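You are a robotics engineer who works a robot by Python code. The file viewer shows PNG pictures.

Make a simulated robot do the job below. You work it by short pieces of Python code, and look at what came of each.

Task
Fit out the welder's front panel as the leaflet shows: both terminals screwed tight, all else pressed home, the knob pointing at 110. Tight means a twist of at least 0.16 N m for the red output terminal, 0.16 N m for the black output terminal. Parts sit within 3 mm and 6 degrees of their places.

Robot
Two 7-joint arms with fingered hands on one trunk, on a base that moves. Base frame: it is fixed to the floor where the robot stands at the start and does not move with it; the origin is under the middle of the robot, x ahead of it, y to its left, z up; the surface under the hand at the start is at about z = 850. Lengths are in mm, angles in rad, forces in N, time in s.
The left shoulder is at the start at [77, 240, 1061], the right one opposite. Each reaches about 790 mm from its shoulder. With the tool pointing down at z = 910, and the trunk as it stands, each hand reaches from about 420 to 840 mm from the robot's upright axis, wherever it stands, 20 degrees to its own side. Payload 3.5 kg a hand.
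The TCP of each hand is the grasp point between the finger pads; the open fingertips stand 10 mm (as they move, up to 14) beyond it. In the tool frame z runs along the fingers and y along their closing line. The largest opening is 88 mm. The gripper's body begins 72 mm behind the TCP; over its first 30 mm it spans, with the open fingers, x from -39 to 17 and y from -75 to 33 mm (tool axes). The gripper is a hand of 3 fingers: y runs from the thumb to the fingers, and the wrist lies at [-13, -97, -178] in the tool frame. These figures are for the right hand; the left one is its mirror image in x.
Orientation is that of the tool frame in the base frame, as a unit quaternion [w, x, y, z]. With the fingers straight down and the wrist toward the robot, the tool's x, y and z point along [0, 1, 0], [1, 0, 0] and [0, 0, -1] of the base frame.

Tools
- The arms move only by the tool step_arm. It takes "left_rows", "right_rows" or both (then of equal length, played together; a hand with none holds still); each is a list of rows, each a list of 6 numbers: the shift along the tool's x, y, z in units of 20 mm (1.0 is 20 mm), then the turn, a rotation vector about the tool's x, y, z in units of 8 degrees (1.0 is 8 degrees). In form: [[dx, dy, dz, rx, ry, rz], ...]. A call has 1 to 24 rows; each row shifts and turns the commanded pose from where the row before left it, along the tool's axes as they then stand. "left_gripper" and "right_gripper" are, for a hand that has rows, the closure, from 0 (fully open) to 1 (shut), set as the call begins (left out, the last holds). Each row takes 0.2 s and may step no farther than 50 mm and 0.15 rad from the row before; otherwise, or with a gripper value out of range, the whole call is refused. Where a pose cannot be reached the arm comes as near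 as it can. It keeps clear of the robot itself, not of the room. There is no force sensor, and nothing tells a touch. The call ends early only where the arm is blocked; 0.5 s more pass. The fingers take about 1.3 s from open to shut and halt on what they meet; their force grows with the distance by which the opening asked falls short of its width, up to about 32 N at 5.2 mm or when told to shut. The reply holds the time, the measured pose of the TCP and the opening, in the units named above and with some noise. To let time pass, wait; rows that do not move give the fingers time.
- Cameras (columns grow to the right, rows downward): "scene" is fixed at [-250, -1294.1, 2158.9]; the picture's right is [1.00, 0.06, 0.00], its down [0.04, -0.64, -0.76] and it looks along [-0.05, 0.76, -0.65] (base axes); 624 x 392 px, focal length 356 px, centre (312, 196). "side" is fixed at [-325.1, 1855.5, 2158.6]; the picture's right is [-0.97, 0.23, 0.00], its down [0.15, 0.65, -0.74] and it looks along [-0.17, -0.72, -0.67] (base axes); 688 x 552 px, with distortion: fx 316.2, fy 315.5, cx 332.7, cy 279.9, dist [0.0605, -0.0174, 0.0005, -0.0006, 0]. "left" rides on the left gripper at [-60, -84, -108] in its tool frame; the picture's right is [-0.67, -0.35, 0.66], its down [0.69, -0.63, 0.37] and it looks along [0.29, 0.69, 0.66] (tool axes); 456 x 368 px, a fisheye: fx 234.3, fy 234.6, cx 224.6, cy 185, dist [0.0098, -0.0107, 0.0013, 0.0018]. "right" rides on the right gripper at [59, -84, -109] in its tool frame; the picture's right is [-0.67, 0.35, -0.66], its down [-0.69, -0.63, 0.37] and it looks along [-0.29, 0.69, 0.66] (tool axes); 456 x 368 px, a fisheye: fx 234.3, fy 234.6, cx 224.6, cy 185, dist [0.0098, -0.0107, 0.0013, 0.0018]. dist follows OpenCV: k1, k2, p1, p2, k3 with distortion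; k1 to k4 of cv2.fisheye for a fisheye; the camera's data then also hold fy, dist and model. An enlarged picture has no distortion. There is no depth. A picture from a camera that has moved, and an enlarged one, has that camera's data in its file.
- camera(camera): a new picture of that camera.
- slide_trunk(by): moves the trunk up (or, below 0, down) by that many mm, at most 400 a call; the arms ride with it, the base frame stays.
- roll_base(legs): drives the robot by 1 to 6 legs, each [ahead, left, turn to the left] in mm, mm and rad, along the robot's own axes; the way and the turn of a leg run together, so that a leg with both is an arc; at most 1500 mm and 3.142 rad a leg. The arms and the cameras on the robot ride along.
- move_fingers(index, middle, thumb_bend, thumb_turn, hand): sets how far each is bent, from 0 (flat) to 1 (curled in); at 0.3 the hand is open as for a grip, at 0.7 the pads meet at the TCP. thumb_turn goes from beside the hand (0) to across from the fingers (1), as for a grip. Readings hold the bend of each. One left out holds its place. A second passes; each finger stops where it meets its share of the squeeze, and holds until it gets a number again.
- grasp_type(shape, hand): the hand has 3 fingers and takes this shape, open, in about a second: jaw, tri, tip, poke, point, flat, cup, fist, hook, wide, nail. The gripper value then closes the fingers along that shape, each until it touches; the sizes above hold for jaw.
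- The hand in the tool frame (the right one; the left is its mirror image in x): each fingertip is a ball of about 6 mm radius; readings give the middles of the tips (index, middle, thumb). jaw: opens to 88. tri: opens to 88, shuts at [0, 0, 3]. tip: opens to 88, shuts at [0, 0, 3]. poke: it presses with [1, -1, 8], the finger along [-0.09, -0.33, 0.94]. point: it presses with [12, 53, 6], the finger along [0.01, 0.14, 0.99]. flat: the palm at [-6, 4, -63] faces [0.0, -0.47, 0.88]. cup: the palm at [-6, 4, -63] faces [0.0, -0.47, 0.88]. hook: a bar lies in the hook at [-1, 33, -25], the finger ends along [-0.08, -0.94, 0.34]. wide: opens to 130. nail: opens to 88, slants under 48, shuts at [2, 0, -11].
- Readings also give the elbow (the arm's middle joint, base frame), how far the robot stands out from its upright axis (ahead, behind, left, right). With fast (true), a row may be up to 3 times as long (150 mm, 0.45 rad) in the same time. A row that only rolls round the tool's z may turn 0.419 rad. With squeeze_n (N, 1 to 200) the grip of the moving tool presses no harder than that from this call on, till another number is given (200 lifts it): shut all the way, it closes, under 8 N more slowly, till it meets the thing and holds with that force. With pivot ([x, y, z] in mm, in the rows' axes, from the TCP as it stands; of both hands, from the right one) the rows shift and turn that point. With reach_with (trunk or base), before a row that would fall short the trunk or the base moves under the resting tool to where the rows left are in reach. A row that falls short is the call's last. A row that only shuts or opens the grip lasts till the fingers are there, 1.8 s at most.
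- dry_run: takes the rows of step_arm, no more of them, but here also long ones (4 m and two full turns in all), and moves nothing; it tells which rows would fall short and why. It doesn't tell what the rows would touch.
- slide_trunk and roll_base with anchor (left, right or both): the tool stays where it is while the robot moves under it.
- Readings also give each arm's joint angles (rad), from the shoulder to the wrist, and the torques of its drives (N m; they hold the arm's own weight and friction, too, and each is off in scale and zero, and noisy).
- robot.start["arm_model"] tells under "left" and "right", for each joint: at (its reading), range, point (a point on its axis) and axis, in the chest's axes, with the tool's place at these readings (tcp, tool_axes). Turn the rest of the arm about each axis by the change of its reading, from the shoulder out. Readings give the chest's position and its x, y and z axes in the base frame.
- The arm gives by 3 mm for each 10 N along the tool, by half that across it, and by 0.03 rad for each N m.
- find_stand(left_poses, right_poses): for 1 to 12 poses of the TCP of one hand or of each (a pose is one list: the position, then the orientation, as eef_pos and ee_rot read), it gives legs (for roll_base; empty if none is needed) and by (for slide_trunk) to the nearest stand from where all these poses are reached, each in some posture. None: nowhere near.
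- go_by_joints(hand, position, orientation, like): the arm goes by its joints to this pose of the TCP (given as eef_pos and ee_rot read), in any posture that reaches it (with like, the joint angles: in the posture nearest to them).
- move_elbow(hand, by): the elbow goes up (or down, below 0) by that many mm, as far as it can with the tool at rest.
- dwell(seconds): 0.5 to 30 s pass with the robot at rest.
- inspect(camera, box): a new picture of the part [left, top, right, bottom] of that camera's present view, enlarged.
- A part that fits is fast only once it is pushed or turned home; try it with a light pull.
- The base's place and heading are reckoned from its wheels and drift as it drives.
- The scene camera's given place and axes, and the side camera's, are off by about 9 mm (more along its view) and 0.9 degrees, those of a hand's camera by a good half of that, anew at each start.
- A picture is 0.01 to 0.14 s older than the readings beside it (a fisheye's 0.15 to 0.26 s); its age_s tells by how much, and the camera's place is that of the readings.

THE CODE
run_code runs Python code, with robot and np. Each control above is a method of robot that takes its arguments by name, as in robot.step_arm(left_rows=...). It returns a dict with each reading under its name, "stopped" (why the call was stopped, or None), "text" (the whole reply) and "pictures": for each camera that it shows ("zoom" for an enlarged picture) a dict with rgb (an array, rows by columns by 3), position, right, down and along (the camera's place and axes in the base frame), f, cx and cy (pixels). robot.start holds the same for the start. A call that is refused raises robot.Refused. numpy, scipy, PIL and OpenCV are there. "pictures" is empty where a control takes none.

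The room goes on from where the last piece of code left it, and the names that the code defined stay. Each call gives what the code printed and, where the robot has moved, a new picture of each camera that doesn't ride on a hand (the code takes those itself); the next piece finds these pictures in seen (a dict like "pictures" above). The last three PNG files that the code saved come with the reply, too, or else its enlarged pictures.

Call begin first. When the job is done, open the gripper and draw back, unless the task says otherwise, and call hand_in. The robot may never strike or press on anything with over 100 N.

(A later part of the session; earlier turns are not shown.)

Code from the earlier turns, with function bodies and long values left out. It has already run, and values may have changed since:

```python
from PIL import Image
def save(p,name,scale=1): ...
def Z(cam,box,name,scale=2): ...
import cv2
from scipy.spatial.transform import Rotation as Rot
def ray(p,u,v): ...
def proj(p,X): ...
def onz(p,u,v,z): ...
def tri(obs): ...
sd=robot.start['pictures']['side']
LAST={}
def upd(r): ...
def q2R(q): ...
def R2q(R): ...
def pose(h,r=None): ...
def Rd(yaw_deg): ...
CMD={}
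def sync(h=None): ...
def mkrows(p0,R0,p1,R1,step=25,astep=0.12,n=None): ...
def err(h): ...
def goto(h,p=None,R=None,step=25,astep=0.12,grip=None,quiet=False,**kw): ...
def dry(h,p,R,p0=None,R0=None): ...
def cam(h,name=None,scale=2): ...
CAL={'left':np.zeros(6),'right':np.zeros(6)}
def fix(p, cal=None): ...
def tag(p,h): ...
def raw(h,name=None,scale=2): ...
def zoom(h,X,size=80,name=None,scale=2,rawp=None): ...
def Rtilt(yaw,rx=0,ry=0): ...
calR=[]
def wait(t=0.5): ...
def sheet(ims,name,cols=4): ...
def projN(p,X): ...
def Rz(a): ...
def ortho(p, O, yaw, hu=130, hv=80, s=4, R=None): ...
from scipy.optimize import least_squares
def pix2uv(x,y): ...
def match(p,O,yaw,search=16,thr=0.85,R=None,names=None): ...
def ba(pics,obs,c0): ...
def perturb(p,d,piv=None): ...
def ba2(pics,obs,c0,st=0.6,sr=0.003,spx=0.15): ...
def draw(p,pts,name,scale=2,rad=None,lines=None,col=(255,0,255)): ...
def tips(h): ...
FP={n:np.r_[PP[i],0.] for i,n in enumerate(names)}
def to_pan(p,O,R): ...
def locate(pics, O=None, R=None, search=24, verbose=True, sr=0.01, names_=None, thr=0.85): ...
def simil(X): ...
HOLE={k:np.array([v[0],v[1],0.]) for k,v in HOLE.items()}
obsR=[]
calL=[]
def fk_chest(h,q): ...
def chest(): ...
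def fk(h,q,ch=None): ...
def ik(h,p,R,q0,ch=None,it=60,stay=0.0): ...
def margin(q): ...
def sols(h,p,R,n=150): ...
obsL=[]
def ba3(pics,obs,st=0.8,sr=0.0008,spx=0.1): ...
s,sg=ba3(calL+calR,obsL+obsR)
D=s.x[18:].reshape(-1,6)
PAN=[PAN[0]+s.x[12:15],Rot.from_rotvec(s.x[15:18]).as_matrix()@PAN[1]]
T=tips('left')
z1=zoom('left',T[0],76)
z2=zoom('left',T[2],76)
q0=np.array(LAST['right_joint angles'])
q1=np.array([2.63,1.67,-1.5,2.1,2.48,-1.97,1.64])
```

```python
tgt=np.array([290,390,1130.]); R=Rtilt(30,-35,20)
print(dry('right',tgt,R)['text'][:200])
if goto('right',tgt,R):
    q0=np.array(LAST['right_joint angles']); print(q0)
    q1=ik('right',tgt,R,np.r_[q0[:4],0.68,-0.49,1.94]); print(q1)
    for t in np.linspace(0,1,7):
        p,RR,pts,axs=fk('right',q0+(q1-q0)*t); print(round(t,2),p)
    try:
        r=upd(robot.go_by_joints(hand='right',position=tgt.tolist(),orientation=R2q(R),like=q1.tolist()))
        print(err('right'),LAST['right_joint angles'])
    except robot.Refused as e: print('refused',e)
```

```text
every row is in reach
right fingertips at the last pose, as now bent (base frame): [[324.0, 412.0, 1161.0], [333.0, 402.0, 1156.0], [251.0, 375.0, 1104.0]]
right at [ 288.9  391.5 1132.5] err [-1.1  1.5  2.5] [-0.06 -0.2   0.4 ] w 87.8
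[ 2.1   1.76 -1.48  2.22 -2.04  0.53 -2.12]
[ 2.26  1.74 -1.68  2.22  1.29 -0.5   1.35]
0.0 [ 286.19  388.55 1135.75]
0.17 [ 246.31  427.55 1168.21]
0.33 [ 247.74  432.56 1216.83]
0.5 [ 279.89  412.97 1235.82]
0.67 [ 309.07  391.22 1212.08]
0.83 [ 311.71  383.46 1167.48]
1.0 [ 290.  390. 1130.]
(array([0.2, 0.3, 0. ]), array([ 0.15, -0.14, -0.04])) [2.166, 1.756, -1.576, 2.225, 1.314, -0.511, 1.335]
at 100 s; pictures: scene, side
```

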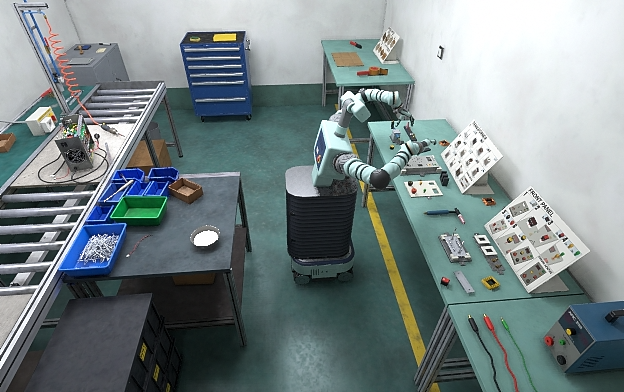

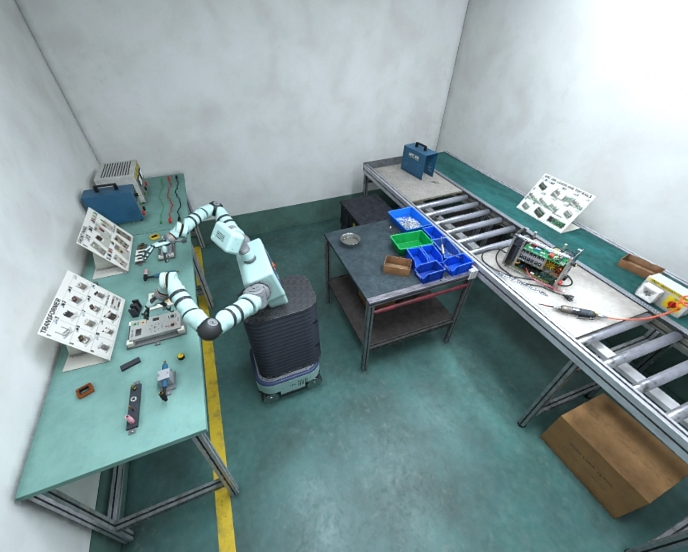

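```python
CAMT={'right':np.array([59,-84,-109.])+CAL['right'][:3],'left':np.array([-60,-84,-108.])+CAL['left'][:3]}
goto('left',[300,660,1060],Rd(8.6))
R=Rtilt(80,-30,0); c=np.array([335,420,1090.]); p=c-R@CAMT['right']; print(p,dry('right',p,R)['text'])
goto('right',p,R); print(LAST['right_joint angles'])
def grip(h,g,n=1,**kw):
    r=upd(robot.step_arm(**{h+'_rows':[[0]*6]*n,h+'_gripper':float(g)},**kw)); return r
ims=[]
for g in (0.5,0.66,0.85,1.0):
    grip('left',g); wait(0.5); print(g,LAST['left_width'],LAST['left_fingertips'],LAST['left_bend'])
    T=tips('left'); z=zoom('right',pose('left')[0]+[0,0,18],90); ims.append(draw(z,T,None,rad=6,scale=2))
grip('left',0.3)
sheet(ims,'s.png',2); raw('right','r.png',1);
```

```text
left at [ 296.6  660.  1059.6] err [-3.4  0.  -0.4] [ 0.15  0.17 -0.  ] w 87.6
[ 413.19  537.58 1043.22] every row is in reach
right fingertips at the last pose, as now bent (base frame): [[416.0, 581.0, 1066.0], [430.0, 580.0, 1066.0], [406.0, 495.0, 1017.0]]
right at [ 413.9  538.  1045.5] err [0.71 0.42 2.28] [ 0.23 -0.19 -0.02] w 87.8
[1.691, 0.869, -1.037, 1.117, 2.576, -1.012, -0.585]
0.5 43.3 [[-5.4, 28.2, 3.4], [9.1, 27.6, 2.9], [0.6, -29.2, 2.4]] [0.5, 0.5, 0.5, 1.0]
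0.66 29.5 [[-4.9, 21.4, 3.1], [9.4, 21.9, 4.0], [0.2, -22.2, 2.5]] [0.56, 0.56, 0.57, 1.0]
0.85 14.0 [[-4.7, 12.5, 3.0], [8.9, 13.5, 3.0], [0.6, -13.3, 2.1]] [0.64, 0.64, 0.63, 1.0]
1.0 0.0 [[-4.7, -2.3, 1.7], [9.7, 0.5, 2.1], [2.0, 3.2, -1.4]] [0.72, 0.72, 0.77, 1.0]
at 112 s; pictures: scene, side, s.png, r.png
```

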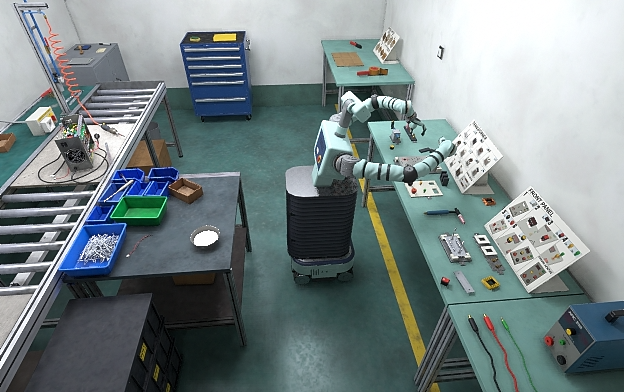

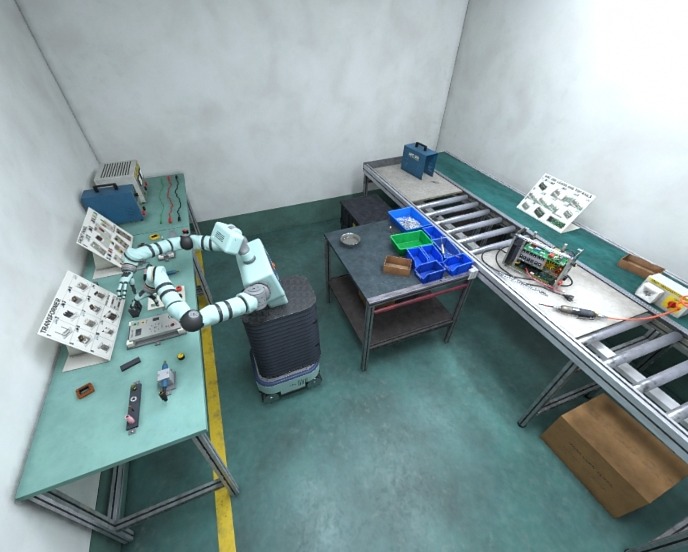

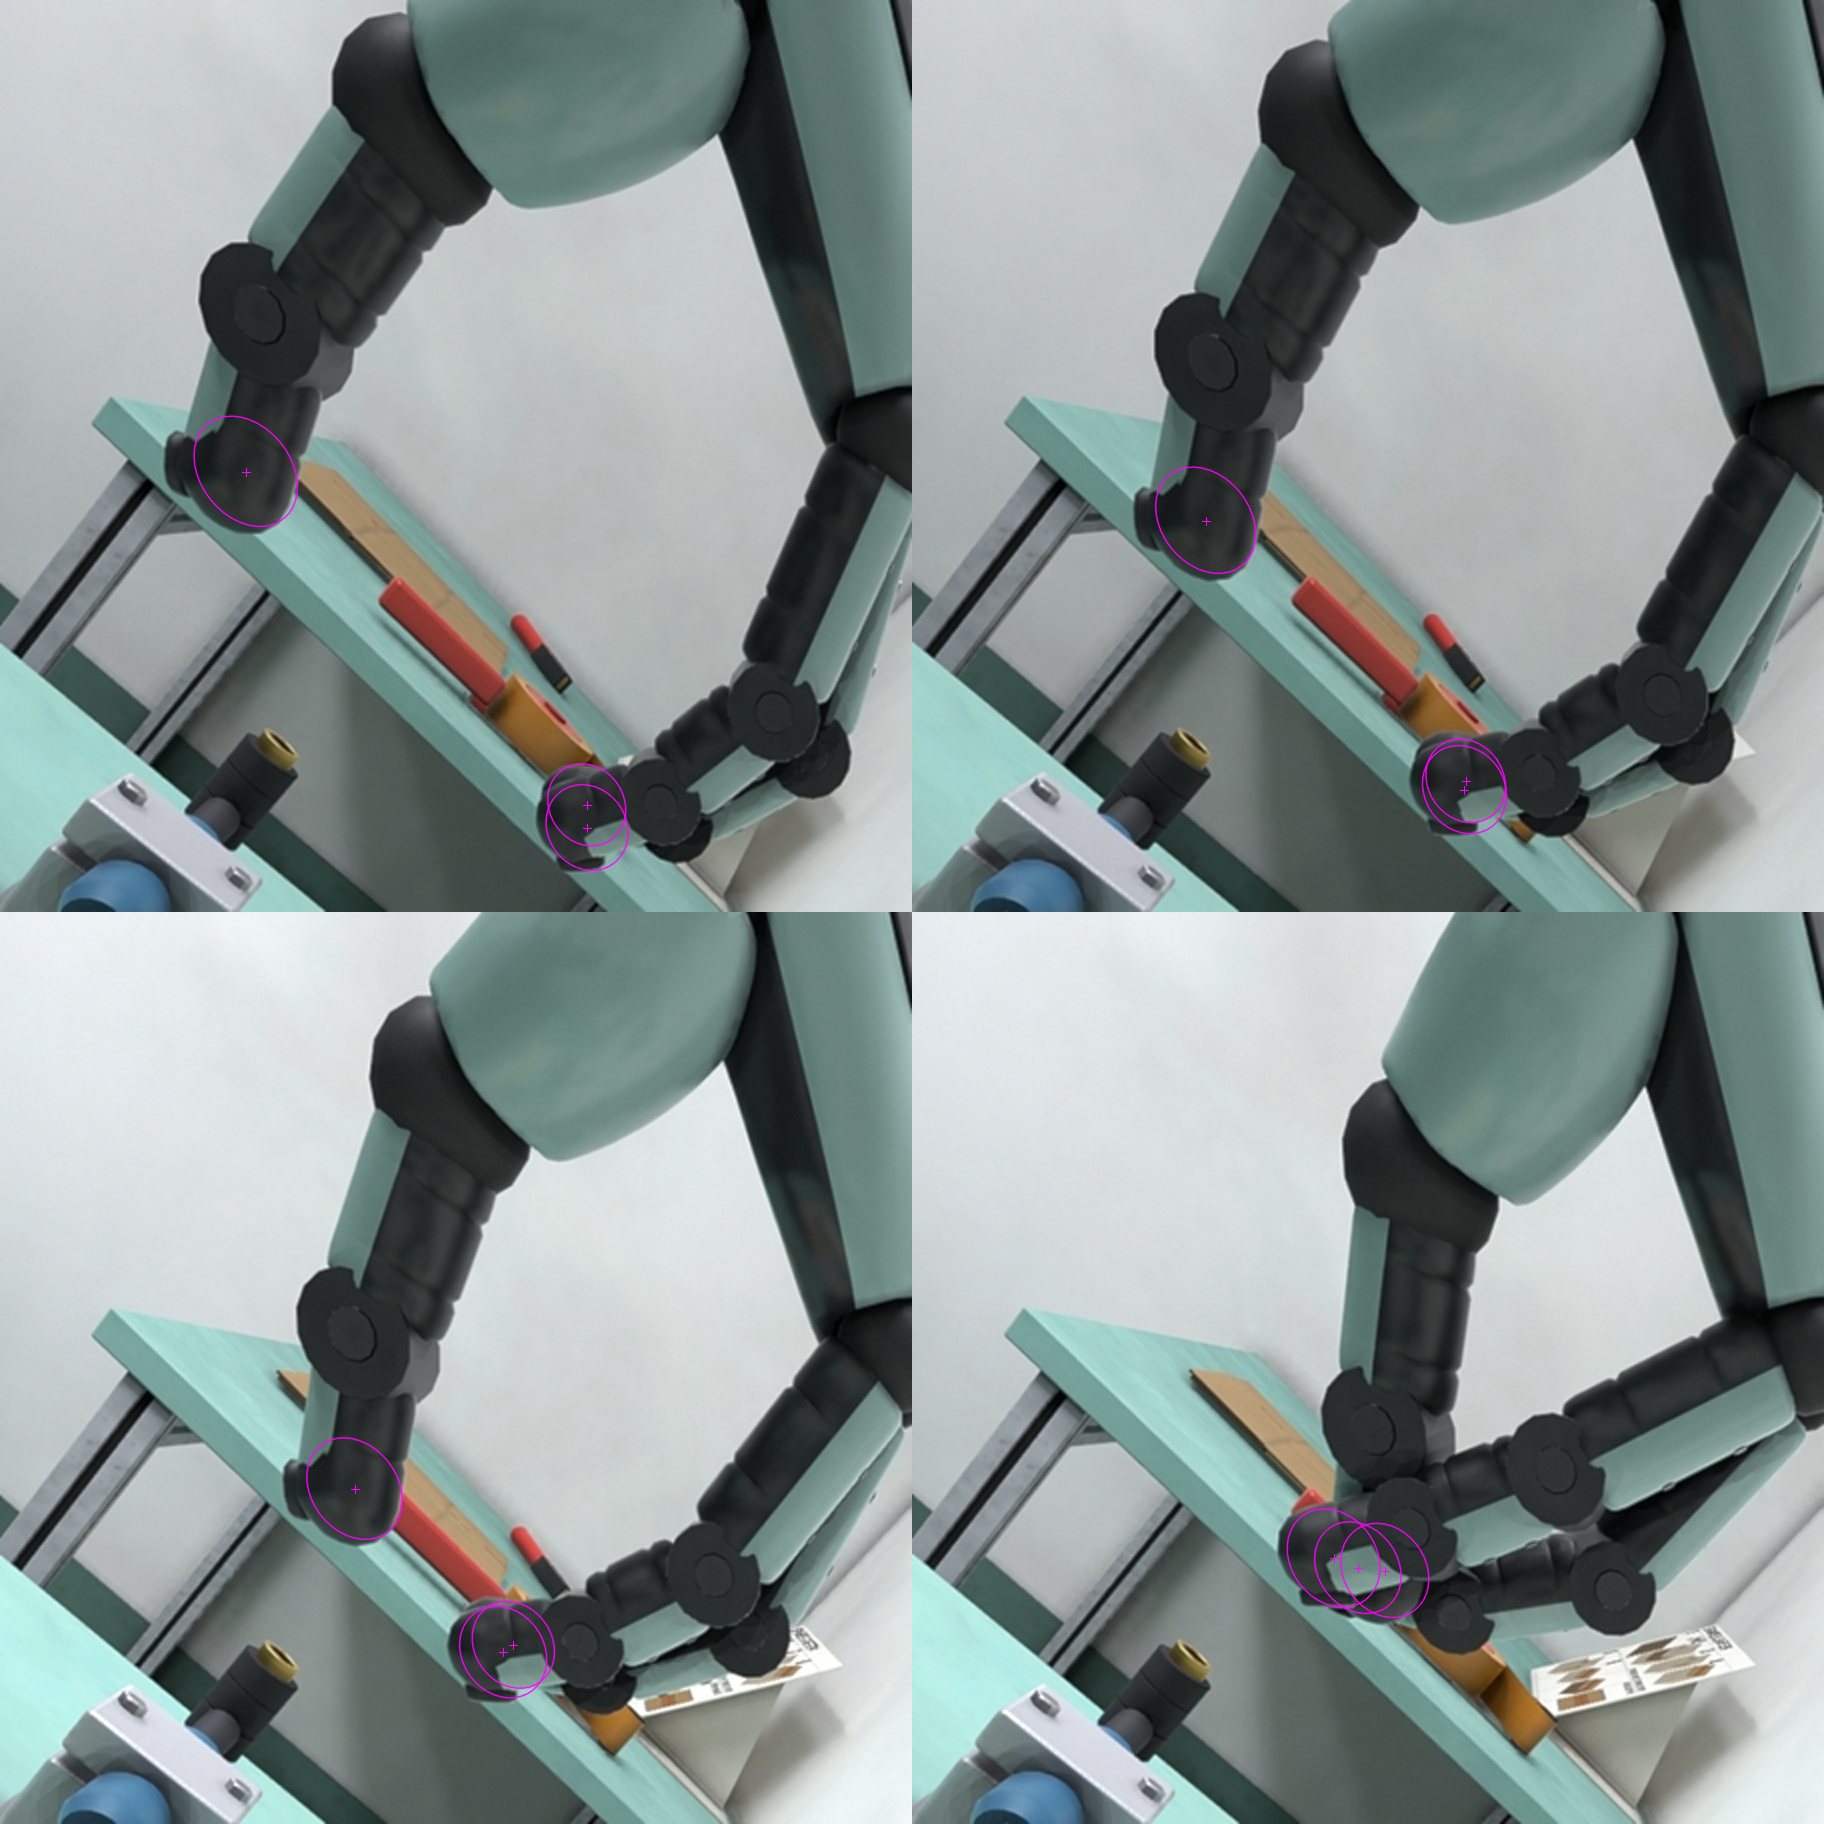

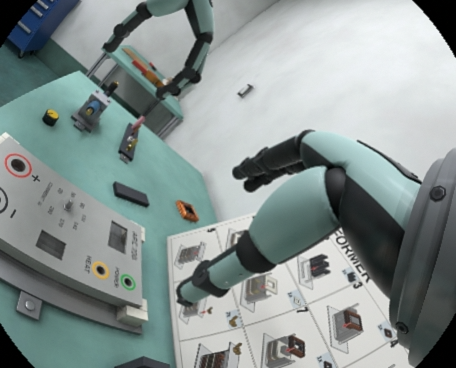

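```python
RB=Rz(8.7)
def B2W(u,v,z=0): return RB@np.array([u,v,z],float)
def W2B(X): return RB.T@np.array(X,float)
def base(): 
    x,y,a=LAST['robot x, y, heading']; return np.array([x,y,0.]),np.degrees(a)
def rel(a,l,z):
    o,h=base(); return o+Rz(h)@np.array([a,l,z],float)
def park(h,z=1130):
    goto(h,rel(450,230 if h=='left' else -230,z),Rd(base()[1]+(-10 if h=='left' else 10)),step=35)
    print('   ',LAST[h+'_joint angles'],LAST[h+'_elbow'])
park('right'); park('left')
print(W2B(base()[0]))
DISP=tri([(fix(tag(robot.start['pictures']['scene'],'left'),np.zeros(6)),0,0)]*1+[(sd,0,0)]) if False else None
c,C=chest(); o,hd=base(); c_rel=Rz(hd).T@(c-o); C_rel=Rz(hd).T@C
def chest_at(u,v,hd=8.7,dz=0): return (B2W(u,v)+Rz(hd)@c_rel+[0,0,dz], Rz(hd)@C_rel)
for u,v in [(-50,-80),(-50,-150),(-30,-100),(-70,-120)]:
    for z in (872,980):
        q=ik('left',np.array([745,200,z]),Rd(-13),[1.8,0.6,-1.0,1.0,1.9,-1.7,1.2],ch=chest_at(u,v)); print(u,v,z,q)
print(robot.find_stand(left_poses=[[745,200,872]+R2q(Rd(-13)),[745,200,980]+R2q(Rd(-13))])['text'])
```

```text
right at [ 216.4  325.7 1132.7] err [1.12 0.73 2.7 ] [ 0.25 -0.04 -0.09] w 87.9
    [2.339, 1.655, -1.377, 2.128, 2.283, -1.693, 1.377] [10.9, 34.1, 1216.1]
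left at [ 138.6  779.4 1125.5] err [-4.31  0.16 -4.5 ] [-0.32  0.16  0.06] w 61.3
    [1.845, 1.587, -0.803, 2.138, 2.316, -1.904, 1.515] [-114.9, 1000.7, 1183.4]
[-189.45  515.89    0.  ]
-50 -80 872 None
-50 -80 980 None
-50 -150 872 None
-50 -150 980 None
-30 -100 872 None
-30 -100 980 None
-70 -120 872 None
-70 -120 980 None
legs: [[300.0, -375.0, 0.0], [0.0, 0.0, -0.262]]
by: 0.0
at 116 s; pictures: scene, side
```

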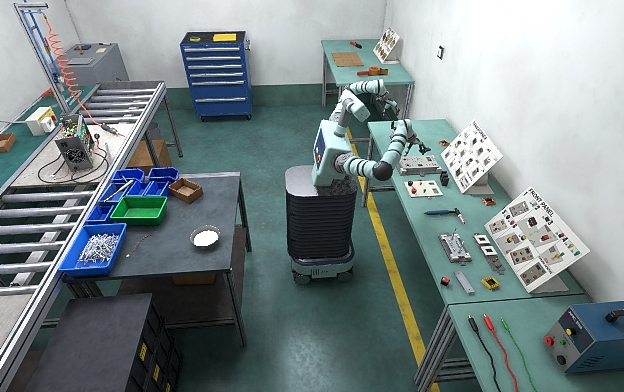

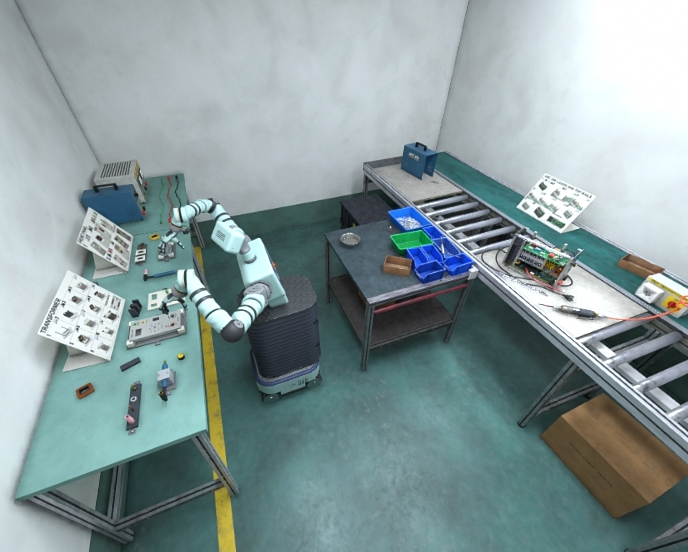

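```python
seeds=[[1.8,0.6,-1.0,1.0,1.9,-1.7,1.2],[1.5,0.2,-0.2,0.6,1.5,-2.4,1.3],[1.6,0.4,-1.0,0.5,2.2,-2.0,1.0]]
def reach(h,p,R,ch):
    for s0 in seeds:
        q=ik(h,np.array(p,float),R,s0,ch=ch,it=100)
        if q is not None: return q
for hd in (8.7,-10,-25):
  for u in (-50,-20,0,30):
    print(hd,u,[ (v, None if (q:=reach('left',[745,200,872],Rd(-13),chest_at(u,v,hd))) is None else round(q[3],2)) for v in (-200,-120,-50,0)])
p1=Z('side',[170,240,290,400],'z1.png',1.5); p2=Z('scene',[280,150,460,300],'z2.png',2)
```

```text
8.7 -50 [(-200, None), (-120, None), (-50, None), (0, None)]
8.7 -20 [(-200, None), (-120, None), (-50, None), (0, None)]
8.7 0 [(-200, np.float64(0.47)), (-120, np.float64(0.63)), (-50, np.float64(0.6)), (0, np.float64(0.48))]
8.7 30 [(-200, np.float64(0.88)), (-120, np.float64(0.97)), (-50, np.float64(0.95)), (0, np.float64(0.89))]
-10 -50 [(-200, np.float64(0.63)), (-120, np.float64(0.82)), (-50, np.float64(0.86)), (0, np.float64(0.84))]
-10 -20 [(-200, np.float64(0.96)), (-120, np.float64(1.09)), (-50, np.float64(1.12)), (0, np.float64(1.1))]
-10 0 [(-200, np.float64(1.11)), (-120, np.float64(1.23)), (-50, np.float64(1.26)), (0, np.float64(1.24))]
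-10 30 [(-200, np.float64(1.31)), (-120, np.float64(1.42)), (-50, np.float64(1.45)), (0, np.float64(1.43))]
-25 -50 [(-200, np.float64(0.92)), (-120, np.float64(1.11)), (-50, np.float64(1.19)), (0, np.float64(1.21))]
-25 -20 [(-200, np.float64(1.15)), (-120, np.float64(1.31)), (-50, np.float64(1.38)), (0, np.float64(1.4))]
-25 0 [(-200, np.float64(1.28)), (-120, np.float64(1.43)), (-50, np.float64(1.5)), (0, np.float64(1.51))]
-25 30 [(-200, np.float64(1.45)), (-120, np.float64(1.59)), (-50, np.float64(1.65)), (0, np.float64(1.67))]
at 116 s; pictures: z1.png, z2.png
```

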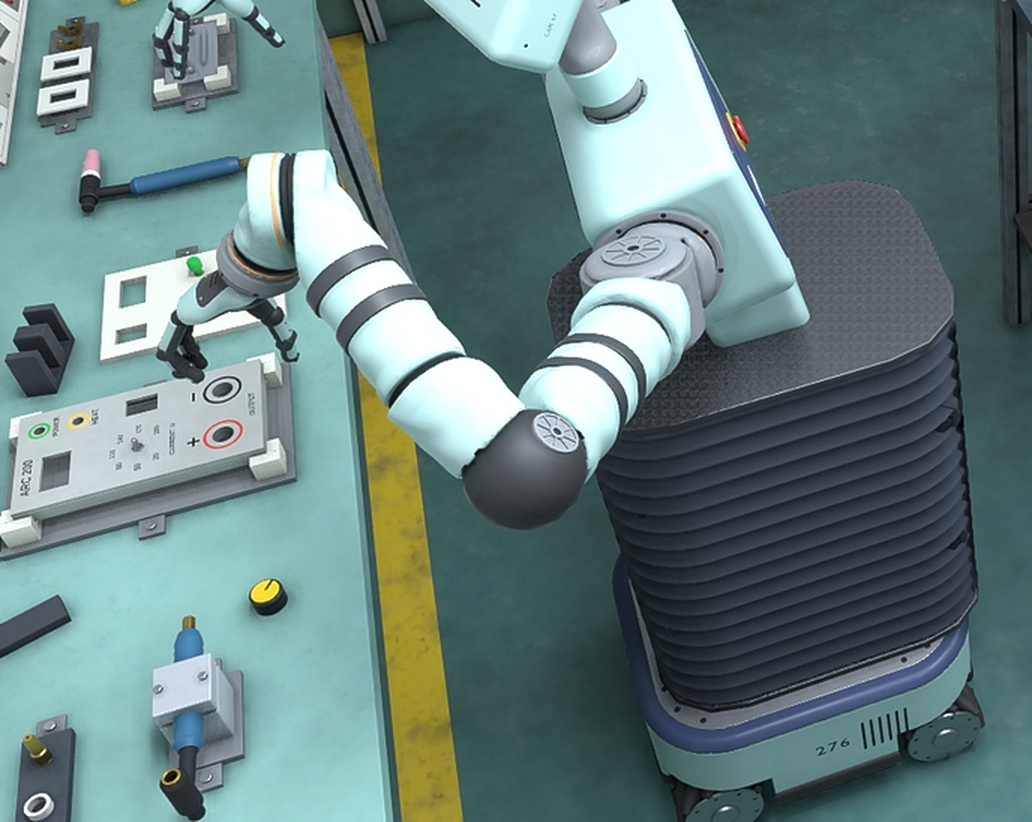

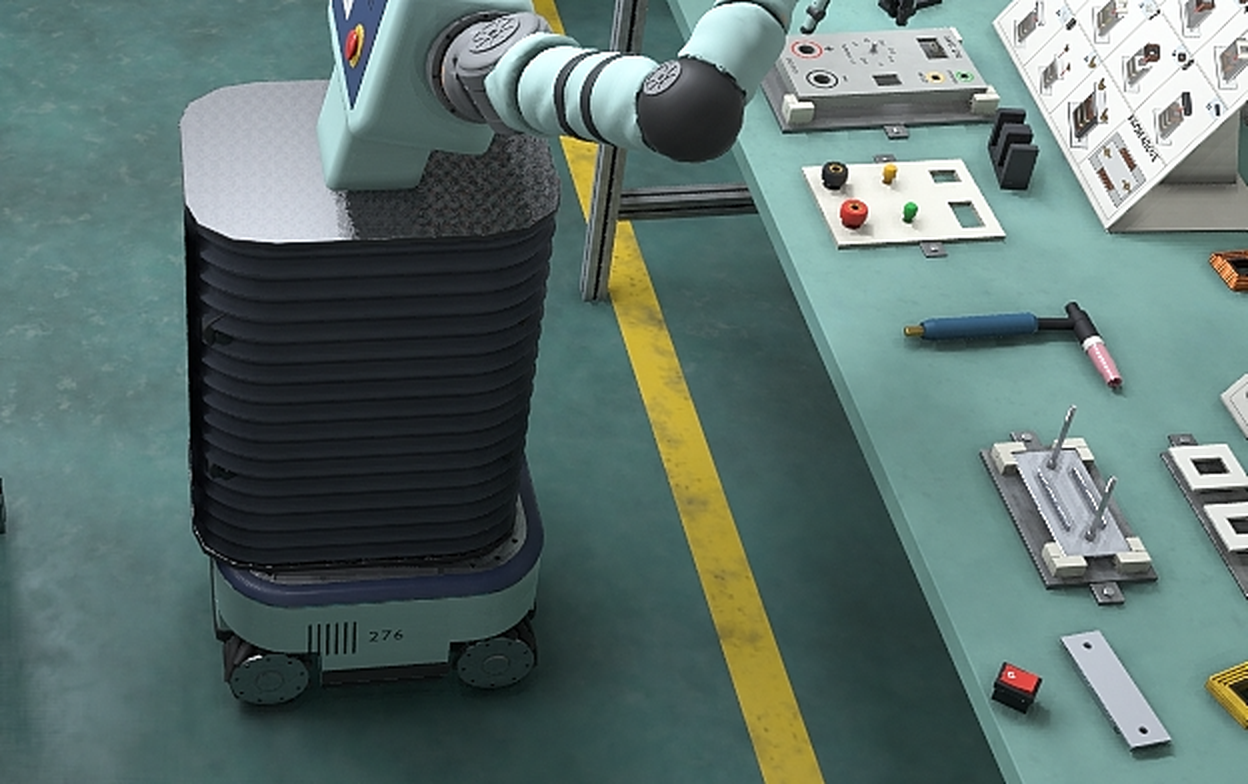

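```python
o,hd=base()
for nm,a,b in [('back right',(900,190),(186,205)),('back right 2',(845,180),(232,241)),('back left',(952,300),(181,120)),('front right',(547,298),(558,205))]:
    X,e=tri([(p1,a[0]/1.5,a[1]/1.5),(p2,b[0]/2,b[1]/2)]); print(nm,Rz(hd).T@(X-o),e)
print('bench edge top',W2B(onz(p2,870/2,430/2,850)),W2B(onz(p2,1000/2,720/2,850)),W2B(onz(p1,360/1.5,480/1.5,850)))
X=onz(p2,870/2,430/2,850)
for dz in (20,30,40): print(dz,proj(p2,X-[0,0,dz])*2)
print('tray red by scene',onz(p2,853/2,208/2,878), 'panel red hole', onz(p2,805/2,49/2,890), PAN[0]+PAN[1]@HOLE['red'])
```

```text
back right [-255.94  -97.67  815.  ] [3.8 3.8]
back right 2 [-204.11 -153.71  803.75] [6.55 6.55]
back left [-255.62   89.73  797.81] [3.43 3.43]
front right [ 179.61 -102.07  786.03] [5.44 5.44]
bench edge top [202.94 -32.51 850.  ] [ 205.8  -369.13  850.  ] [211.11 671.63 850.  ]
20 [866.21 444.21]
30 [864.29 451.25]
40 [862.38 458.24]
tray red by scene [231.92 308.29 878.  ] panel red hole [217.06 596.08 890.  ] [251.88 638.24 890.2 ]
at 116 s; pictures: none, as the robot has not moved
```

```python
rp=raw('right'); 
E=ortho(rp,B2W(300,350,850),8.7,hu=150,hv=250,s=2)
for k in range(0,301,20): cv2.line(E,(0,k*2),(25,k*2),(255,0,255),1); cv2.putText(E,str(450-k),(27,k*2+4),0,0.4,(255,0,255),1)
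Image.fromarray(E).save('e.png')
def drive_to(u,v,hd,via_u=None):
    o,h0=base(); legs=[]; cur=o.copy(); h=h0
    pts=[]
    if via_u is not None:
        b=W2B(o); pts+= [(B2W(via_u,b[1]),h0),(B2W(via_u,v),h0),(B2W(via_u,v),hd)]
    else: pts+=[(cur.copy(),hd)]
    pts.append((B2W(u,v),hd))
    for P,hh in pts:
        d=Rz(h).T@(P-cur); t=np.radians(hh-h)
        if np.linalg.norm(d)>3 or abs(t)>0.003: legs.append([float(d[0]),float(d[1]),float(t)])
        cur=P; h=hh
    old={k:(Rz(h0).T@(CMD[k][0]-o),Rz(h0).T@CMD[k][1]) for k in CMD}
    r=upd(robot.roll_base(legs=legs)); wait(0.8)
    o,h=base()
    for k in CMD: CMD[k]=(o+Rz(h)@old[k][0],Rz(h)@old[k][1])
    print('base',W2B(o),h,'errs',err('left')[0],err('right')[0])
drive_to(-140,-70,-10,via_u=-190)
raw('left','l.png');
```

```text
base [-144.29  -60.37    0.  ] -9.625690958197831 errs [-3.22  1.68 -3.3 ] [-1.91  0.61  2.1 ]
at 122 s; pictures: scene, side, e.png, l.png
```

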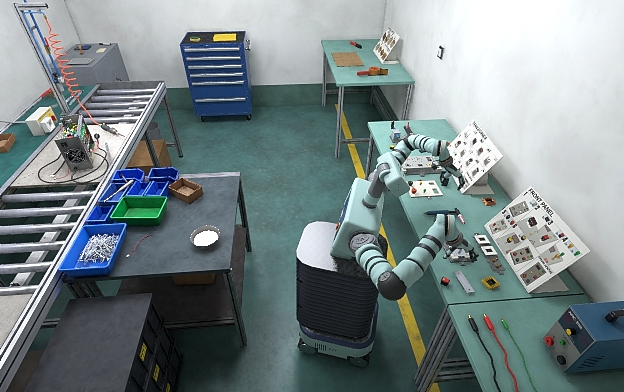

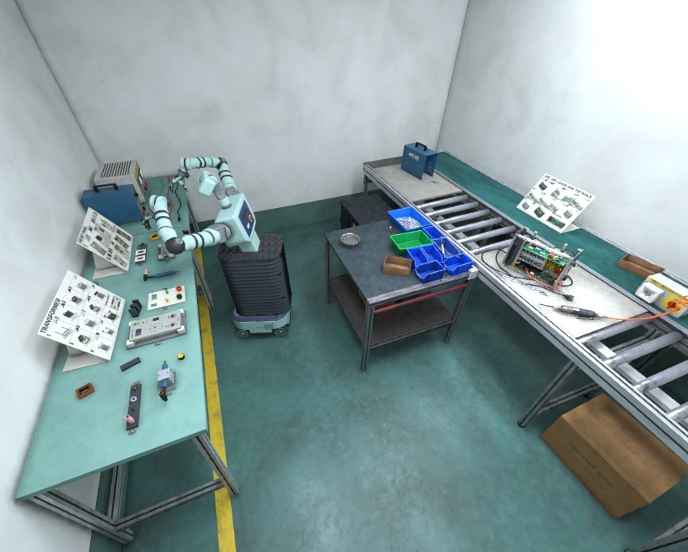

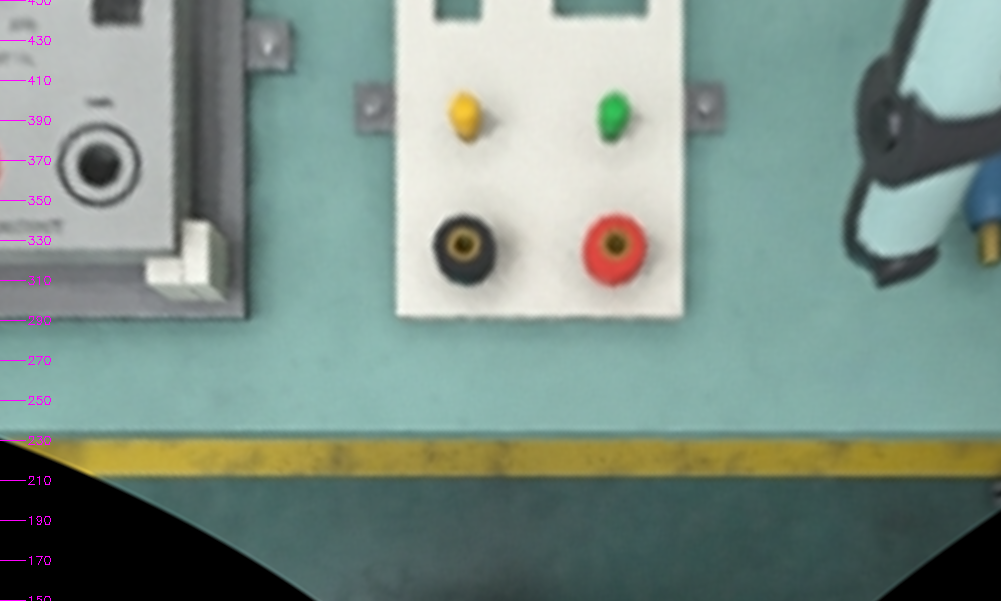

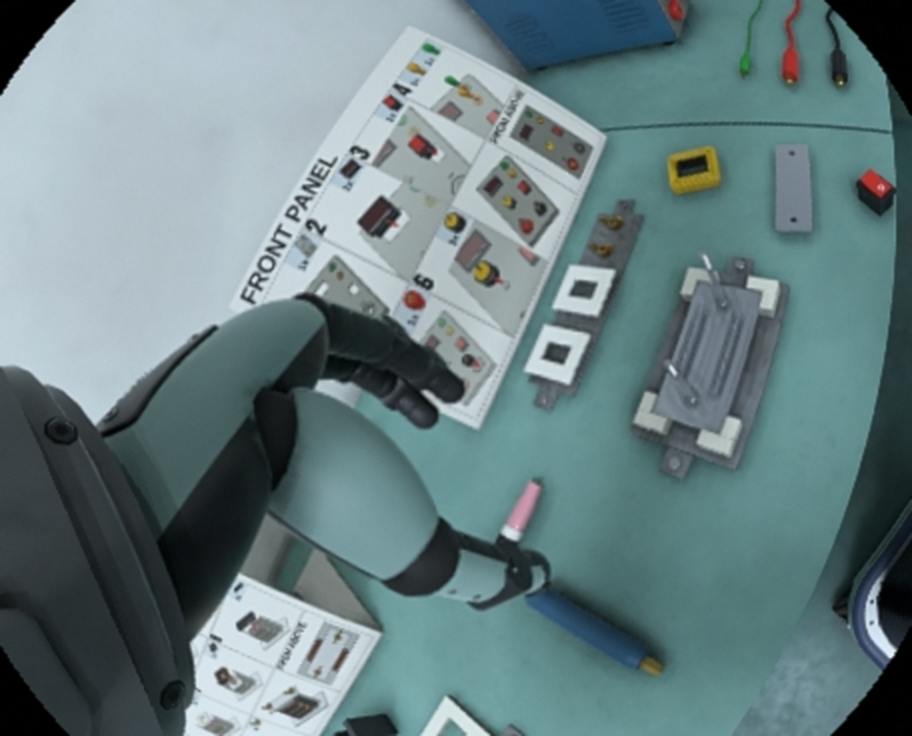

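```python
goto('left',B2W(400,-60,1150),Rd(0)); wait(0.5)
r=robot.inspect(camera='left',box=[130,20,330,220]); save(r['pictures']['zoom'],'z1.png',2)
goto('left',B2W(450,150,1090),Rd(8)); wait(0.5)
lA=raw('left','l.png')
```

```text
left at [ 401.3    3.6 1146.9] err [-3.17  2.41 -3.1 ] [0.08 0.08 0.32] w 61.3
left at [ 418.1  216.8 1083.1] err [-4.03  0.46 -6.9 ] [0.08 0.09 0.03] w 61.3
at 127 s; pictures: scene, side, z1.png, l.png
```

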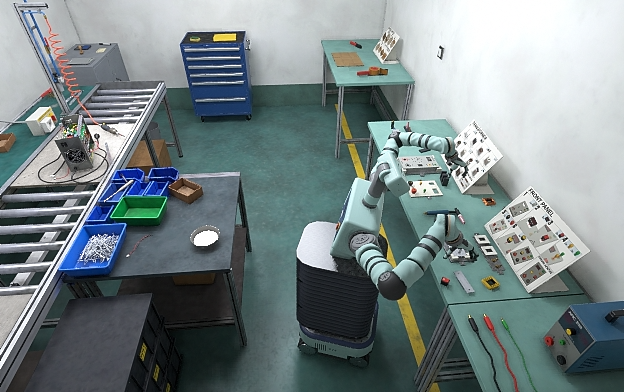

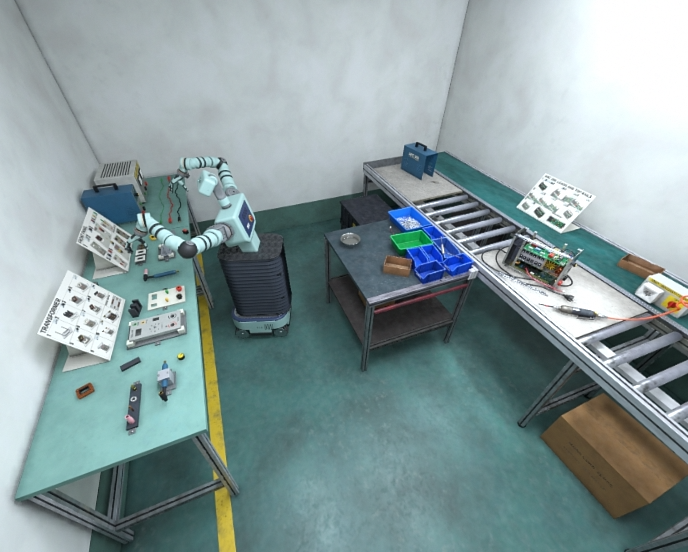

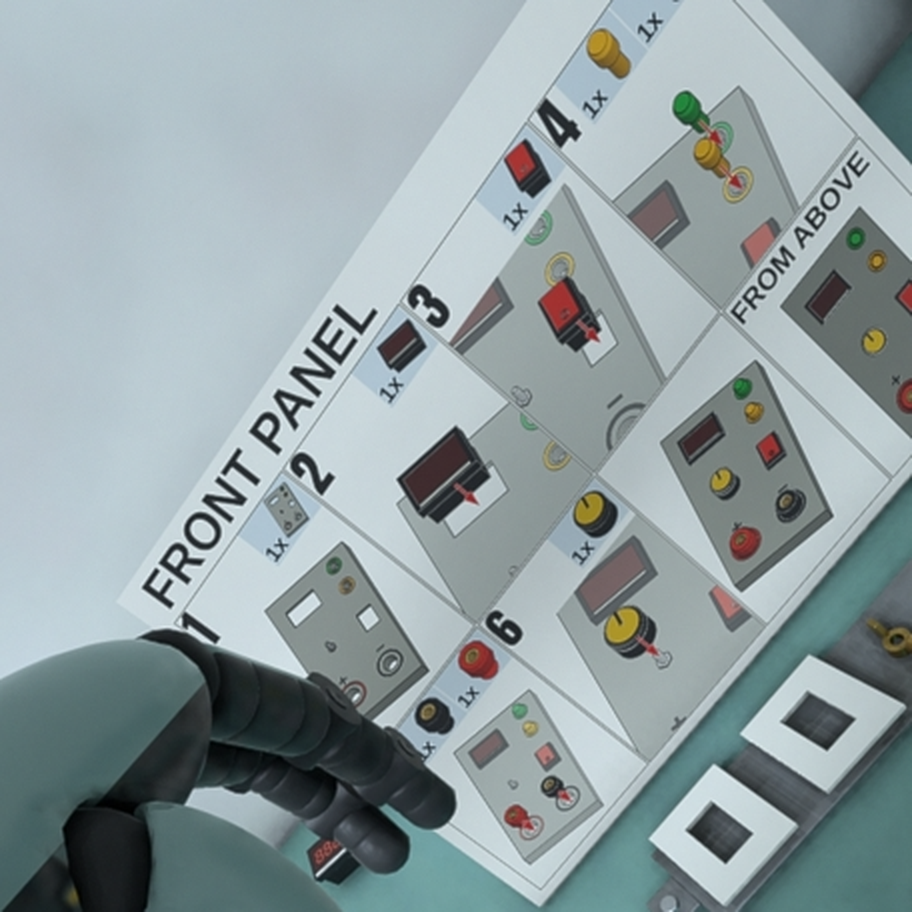

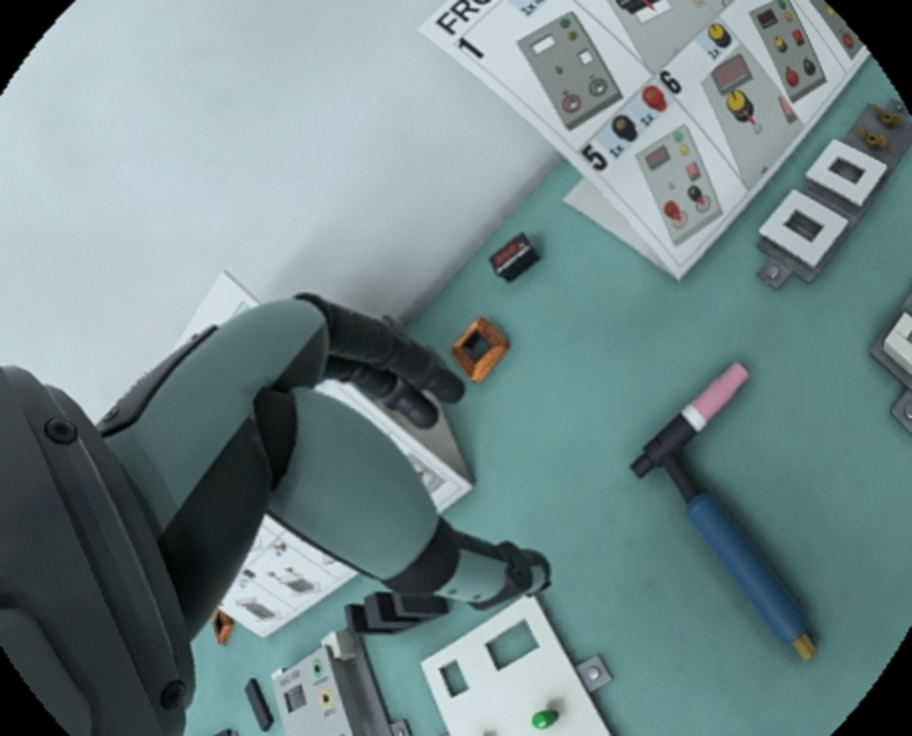

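```python
print('display',W2B(onz(lA,513/2,250/2,873)),'coil',W2B(onz(lA,480/2,347/2,862)))
print('FP bottom-left',W2B(onz(lA,680/2,279/2,850)),'FP foot back',W2B(onz(lA,565/2,201/2,850)),'T bottom right',W2B(onz(lA,472/2,487/2,850)))
print('wall',W2B(onz(lA,500/2,225/2,850)))
def ray_on_v(p,u_,v_,vv):
    o,d=ray(p,u_,v_); o=W2B(o); d=W2B(d); return o+d*(vv-o[1])/d[1]
print('FP top',ray_on_v(lA,419/2,29/2,W2B(onz(lA,680/2,279/2,850))[1]),'T top',ray_on_v(lA,224/2,271/2,W2B(onz(lA,472/2,487/2,850))[1]))
def nudge(h,d,n=1,settle=0.5,**kw):
    p,R=CMD[h]; rows=mkrows(p,R,p+np.array(d,float),R,n=n)
    r=upd(robot.step_arm(**{h+'_rows':rows},**kw)); CMD[h]=(p+np.array(d,float),R)
    if settle: wait(settle)
    return r
p0=pose('left')[0]
for d in [(0.5,0,0)]*4+[(-0.5,0,0)]*4+[(0,0.5,0)]*4+[(0,-0.5,0)]*4+[(0,0,-0.5)]*4+[(0,0,0.5)]*4:
    nudge('left',d); print(d,pose('left')[0]-p0,LAST['left_joint torques'])
```

```text
display [767.39  92.23 873.  ] coil [709.99 188.57 862.  ]
FP bottom-left [602.31   4.9  850.  ] FP foot back [789.74   8.27 850.  ] T bottom right [595.42 276.22 850.  ]
wall [849.03  80.08 850.  ]
FP top [ 762.1     4.9  1110.29] T top [ 767.59  276.22 1106.89]
(0.5, 0, 0) [-0.7 -0.7  0.5] [6.09, 3.02, 5.53, -1.81, -0.34, 0.1, -0.06]
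(0.5, 0, 0) [-0.4 -0.6  0.9] [6.09, 3.02, 5.44, -1.81, -0.33, 0.1, -0.04]
(0.5, 0, 0) [3.2 0.6 1.3] [6.29, 3.1, 5.57, -1.9, -0.34, 0.07, -0.04]
(0.5, 0, 0) [3.4 0.7 1.7] [6.12, 2.96, 5.61, -1.83, -0.36, 0.1, -0.05]
(-0.5, 0, 0) [3.4 0.7 1.7] [6.21, 3.11, 5.65, -1.94, -0.34, 0.08, -0.04]
(-0.5, 0, 0) [1.8 0.1 1.9] [6.2, 2.89, 5.54, -2.02, -0.33, 0.09, -0.06]
(-0.5, 0, 0) [1.8 0.1 1.9] [6.17, 3.07, 5.67, -1.88, -0.35, 0.09, -0.05]
(-0.5, 0, 0) [1.2 1.3 2.6] [6.18, 2.96, 5.53, -1.88, -0.34, 0.09, -0.05]
(0, 0.5, 0) [1.1 1.3 2.6] [6.22, 3.08, 5.58, -1.88, -0.33, 0.09, -0.06]
(0, 0.5, 0) [1.1 1.3 2.6] [6.14, 2.92, 5.53, -1.87, -0.33, 0.1, -0.07]
(0, 0.5, 0) [2.6 1.5 2.3] [6.25, 3.07, 5.6, -1.83, -0.35, 0.09, -0.06]
(0, 0.5, 0) [2.6 1.5 2.3] [6.12, 3.04, 5.62, -1.86, -0.34, 0.09, -0.06]
(0, -0.5, 0) [1.2 1.3 0.7] [6.34, 3.13, 5.55, -1.91, -0.34, 0.1, -0.05]
(0, -0.5, 0) [0.9 0.6 1.3] [6.11, 3.01, 5.57, -1.95, -0.34, 0.09, -0.05]
(0, -0.5, 0) [0.9 0.6 1.3] [6.14, 3.03, 5.59, -1.88, -0.33, 0.06, -0.06]
(0, -0.5, 0) [ 1.5 -0.8  1.9] [6.17, 3.0, 5.53, -1.92, -0.33, 0.11, -0.05]
(0, 0, -0.5) [ 1.5 -0.8  1.8] [6.13, 3.07, 5.6, -1.87, -0.34, 0.06, -0.04]
(0, 0, -0.5) [ 1.6 -1.   1.4] [6.26, 3.02, 5.51, -1.97, -0.33, 0.11, -0.05]
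(0, 0, -0.5) [ 1.6 -1.   1.5] [6.25, 2.94, 5.65, -1.84, -0.3, 0.08, -0.05]
(0, 0, -0.5) [2.1 0.9 0.4] [6.39, 2.95, 5.68, -1.87, -0.34, 0.1, -0.05]
(0, 0, 0.5) [ 1.6 -0.2  1.9] [6.17, 2.94, 5.52, -1.85, -0.35, 0.1, -0.05]
(0, 0, 0.5) [ 1.6 -0.2  1.9] [6.27, 3.1, 5.47, -1.95, -0.34, 0.08, -0.05]
(0, 0, 0.5) [0.8 0.6 1.4] [6.18, 3.03, 5.6, -1.86, -0.36, 0.09, -0.05]
(0, 0, 0.5) [1.1 0.7 1.8] [6.16, 3.01, 5.56, -2.05, -0.34, 0.09, -0.05]
at 149 s; pictures: scene, side
```

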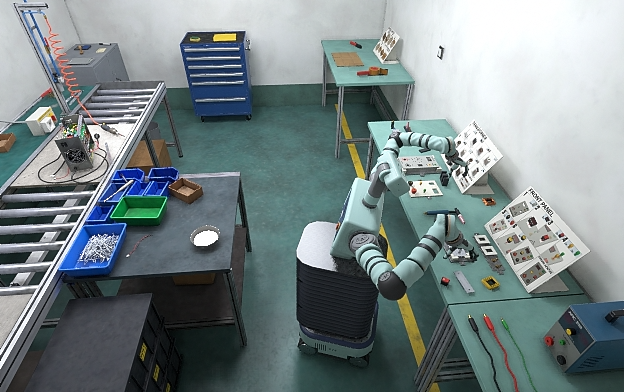

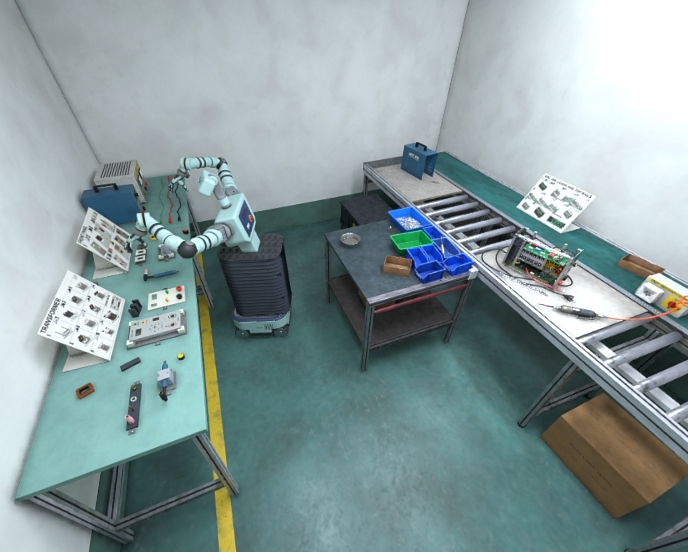

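```python
park('left')
drive_to(-45,-60,-9.6)
DP=B2W(767,92,873)
dv=[]
for yaw,pos in [(5,(600,150,1010)),(-25,(680,130,980)),(-13,(745,110,950))]:
    p=B2W(*pos); R=Rd(yaw); d=dry('left',p,R)['text']
    if not d.startswith('every'): print(d[:300]); break
    goto('left',p,R); wait(0.6); print(LAST['left_joint angles'],W2B(LAST['left_elbow']),LAST['chest position'])
    dv.append(zoom('left',DP,80))
sheet([cv2.resize(v['rgb'],None,fx=2,fy=2,interpolation=cv2.INTER_CUBIC) for v in dv],'s.png',2)
```

```text
left at [ 345.7   69.1 1127.4] err [-2.92 -0.92 -2.6 ] [-0.01  0.41  0.34] w 61.3
    [1.899, 1.588, -0.86, 2.135, 2.321, -1.897, 1.515] [172.4, 361.0, 1186.5]
base [-50.06 -58.1    0.  ] -9.740282517223996 errs [-2.92  2.05 -1.9 ] [3.5  2.92 3.  ]
left at [ 562.3  243.8 1007.4] err [-8.11  4.77 -2.6 ] [-0.1   0.4   0.68] w 61.3
[1.445, 1.752, -0.967, 1.897, 1.812, -1.468, 1.3] [ 289.22  372.13 1151.4 ] [7.7, -71.9, 1069.2]
left at [644.1 236.  976.4] err [-8.41  4.64 -3.6 ] [0.01 0.41 0.66] w 61.3
[1.372, 1.484, -0.897, 1.414, 2.002, -1.292, 0.384] [ 344.58  334.63 1105.8 ] [7.4, -72.9, 1069.7]
left at [710.9 226.1 946.1] err [-8.89  4.68 -3.9 ] [0.   0.73 0.5 ] w 61.3
[1.494, 1.26, -1.018, 1.119, 1.82, -1.262, 0.513] [ 389.25  280.75 1091.3 ] [8.5, -73.0, 1066.6]
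at 160 s; pictures: scene, side, s.png
```

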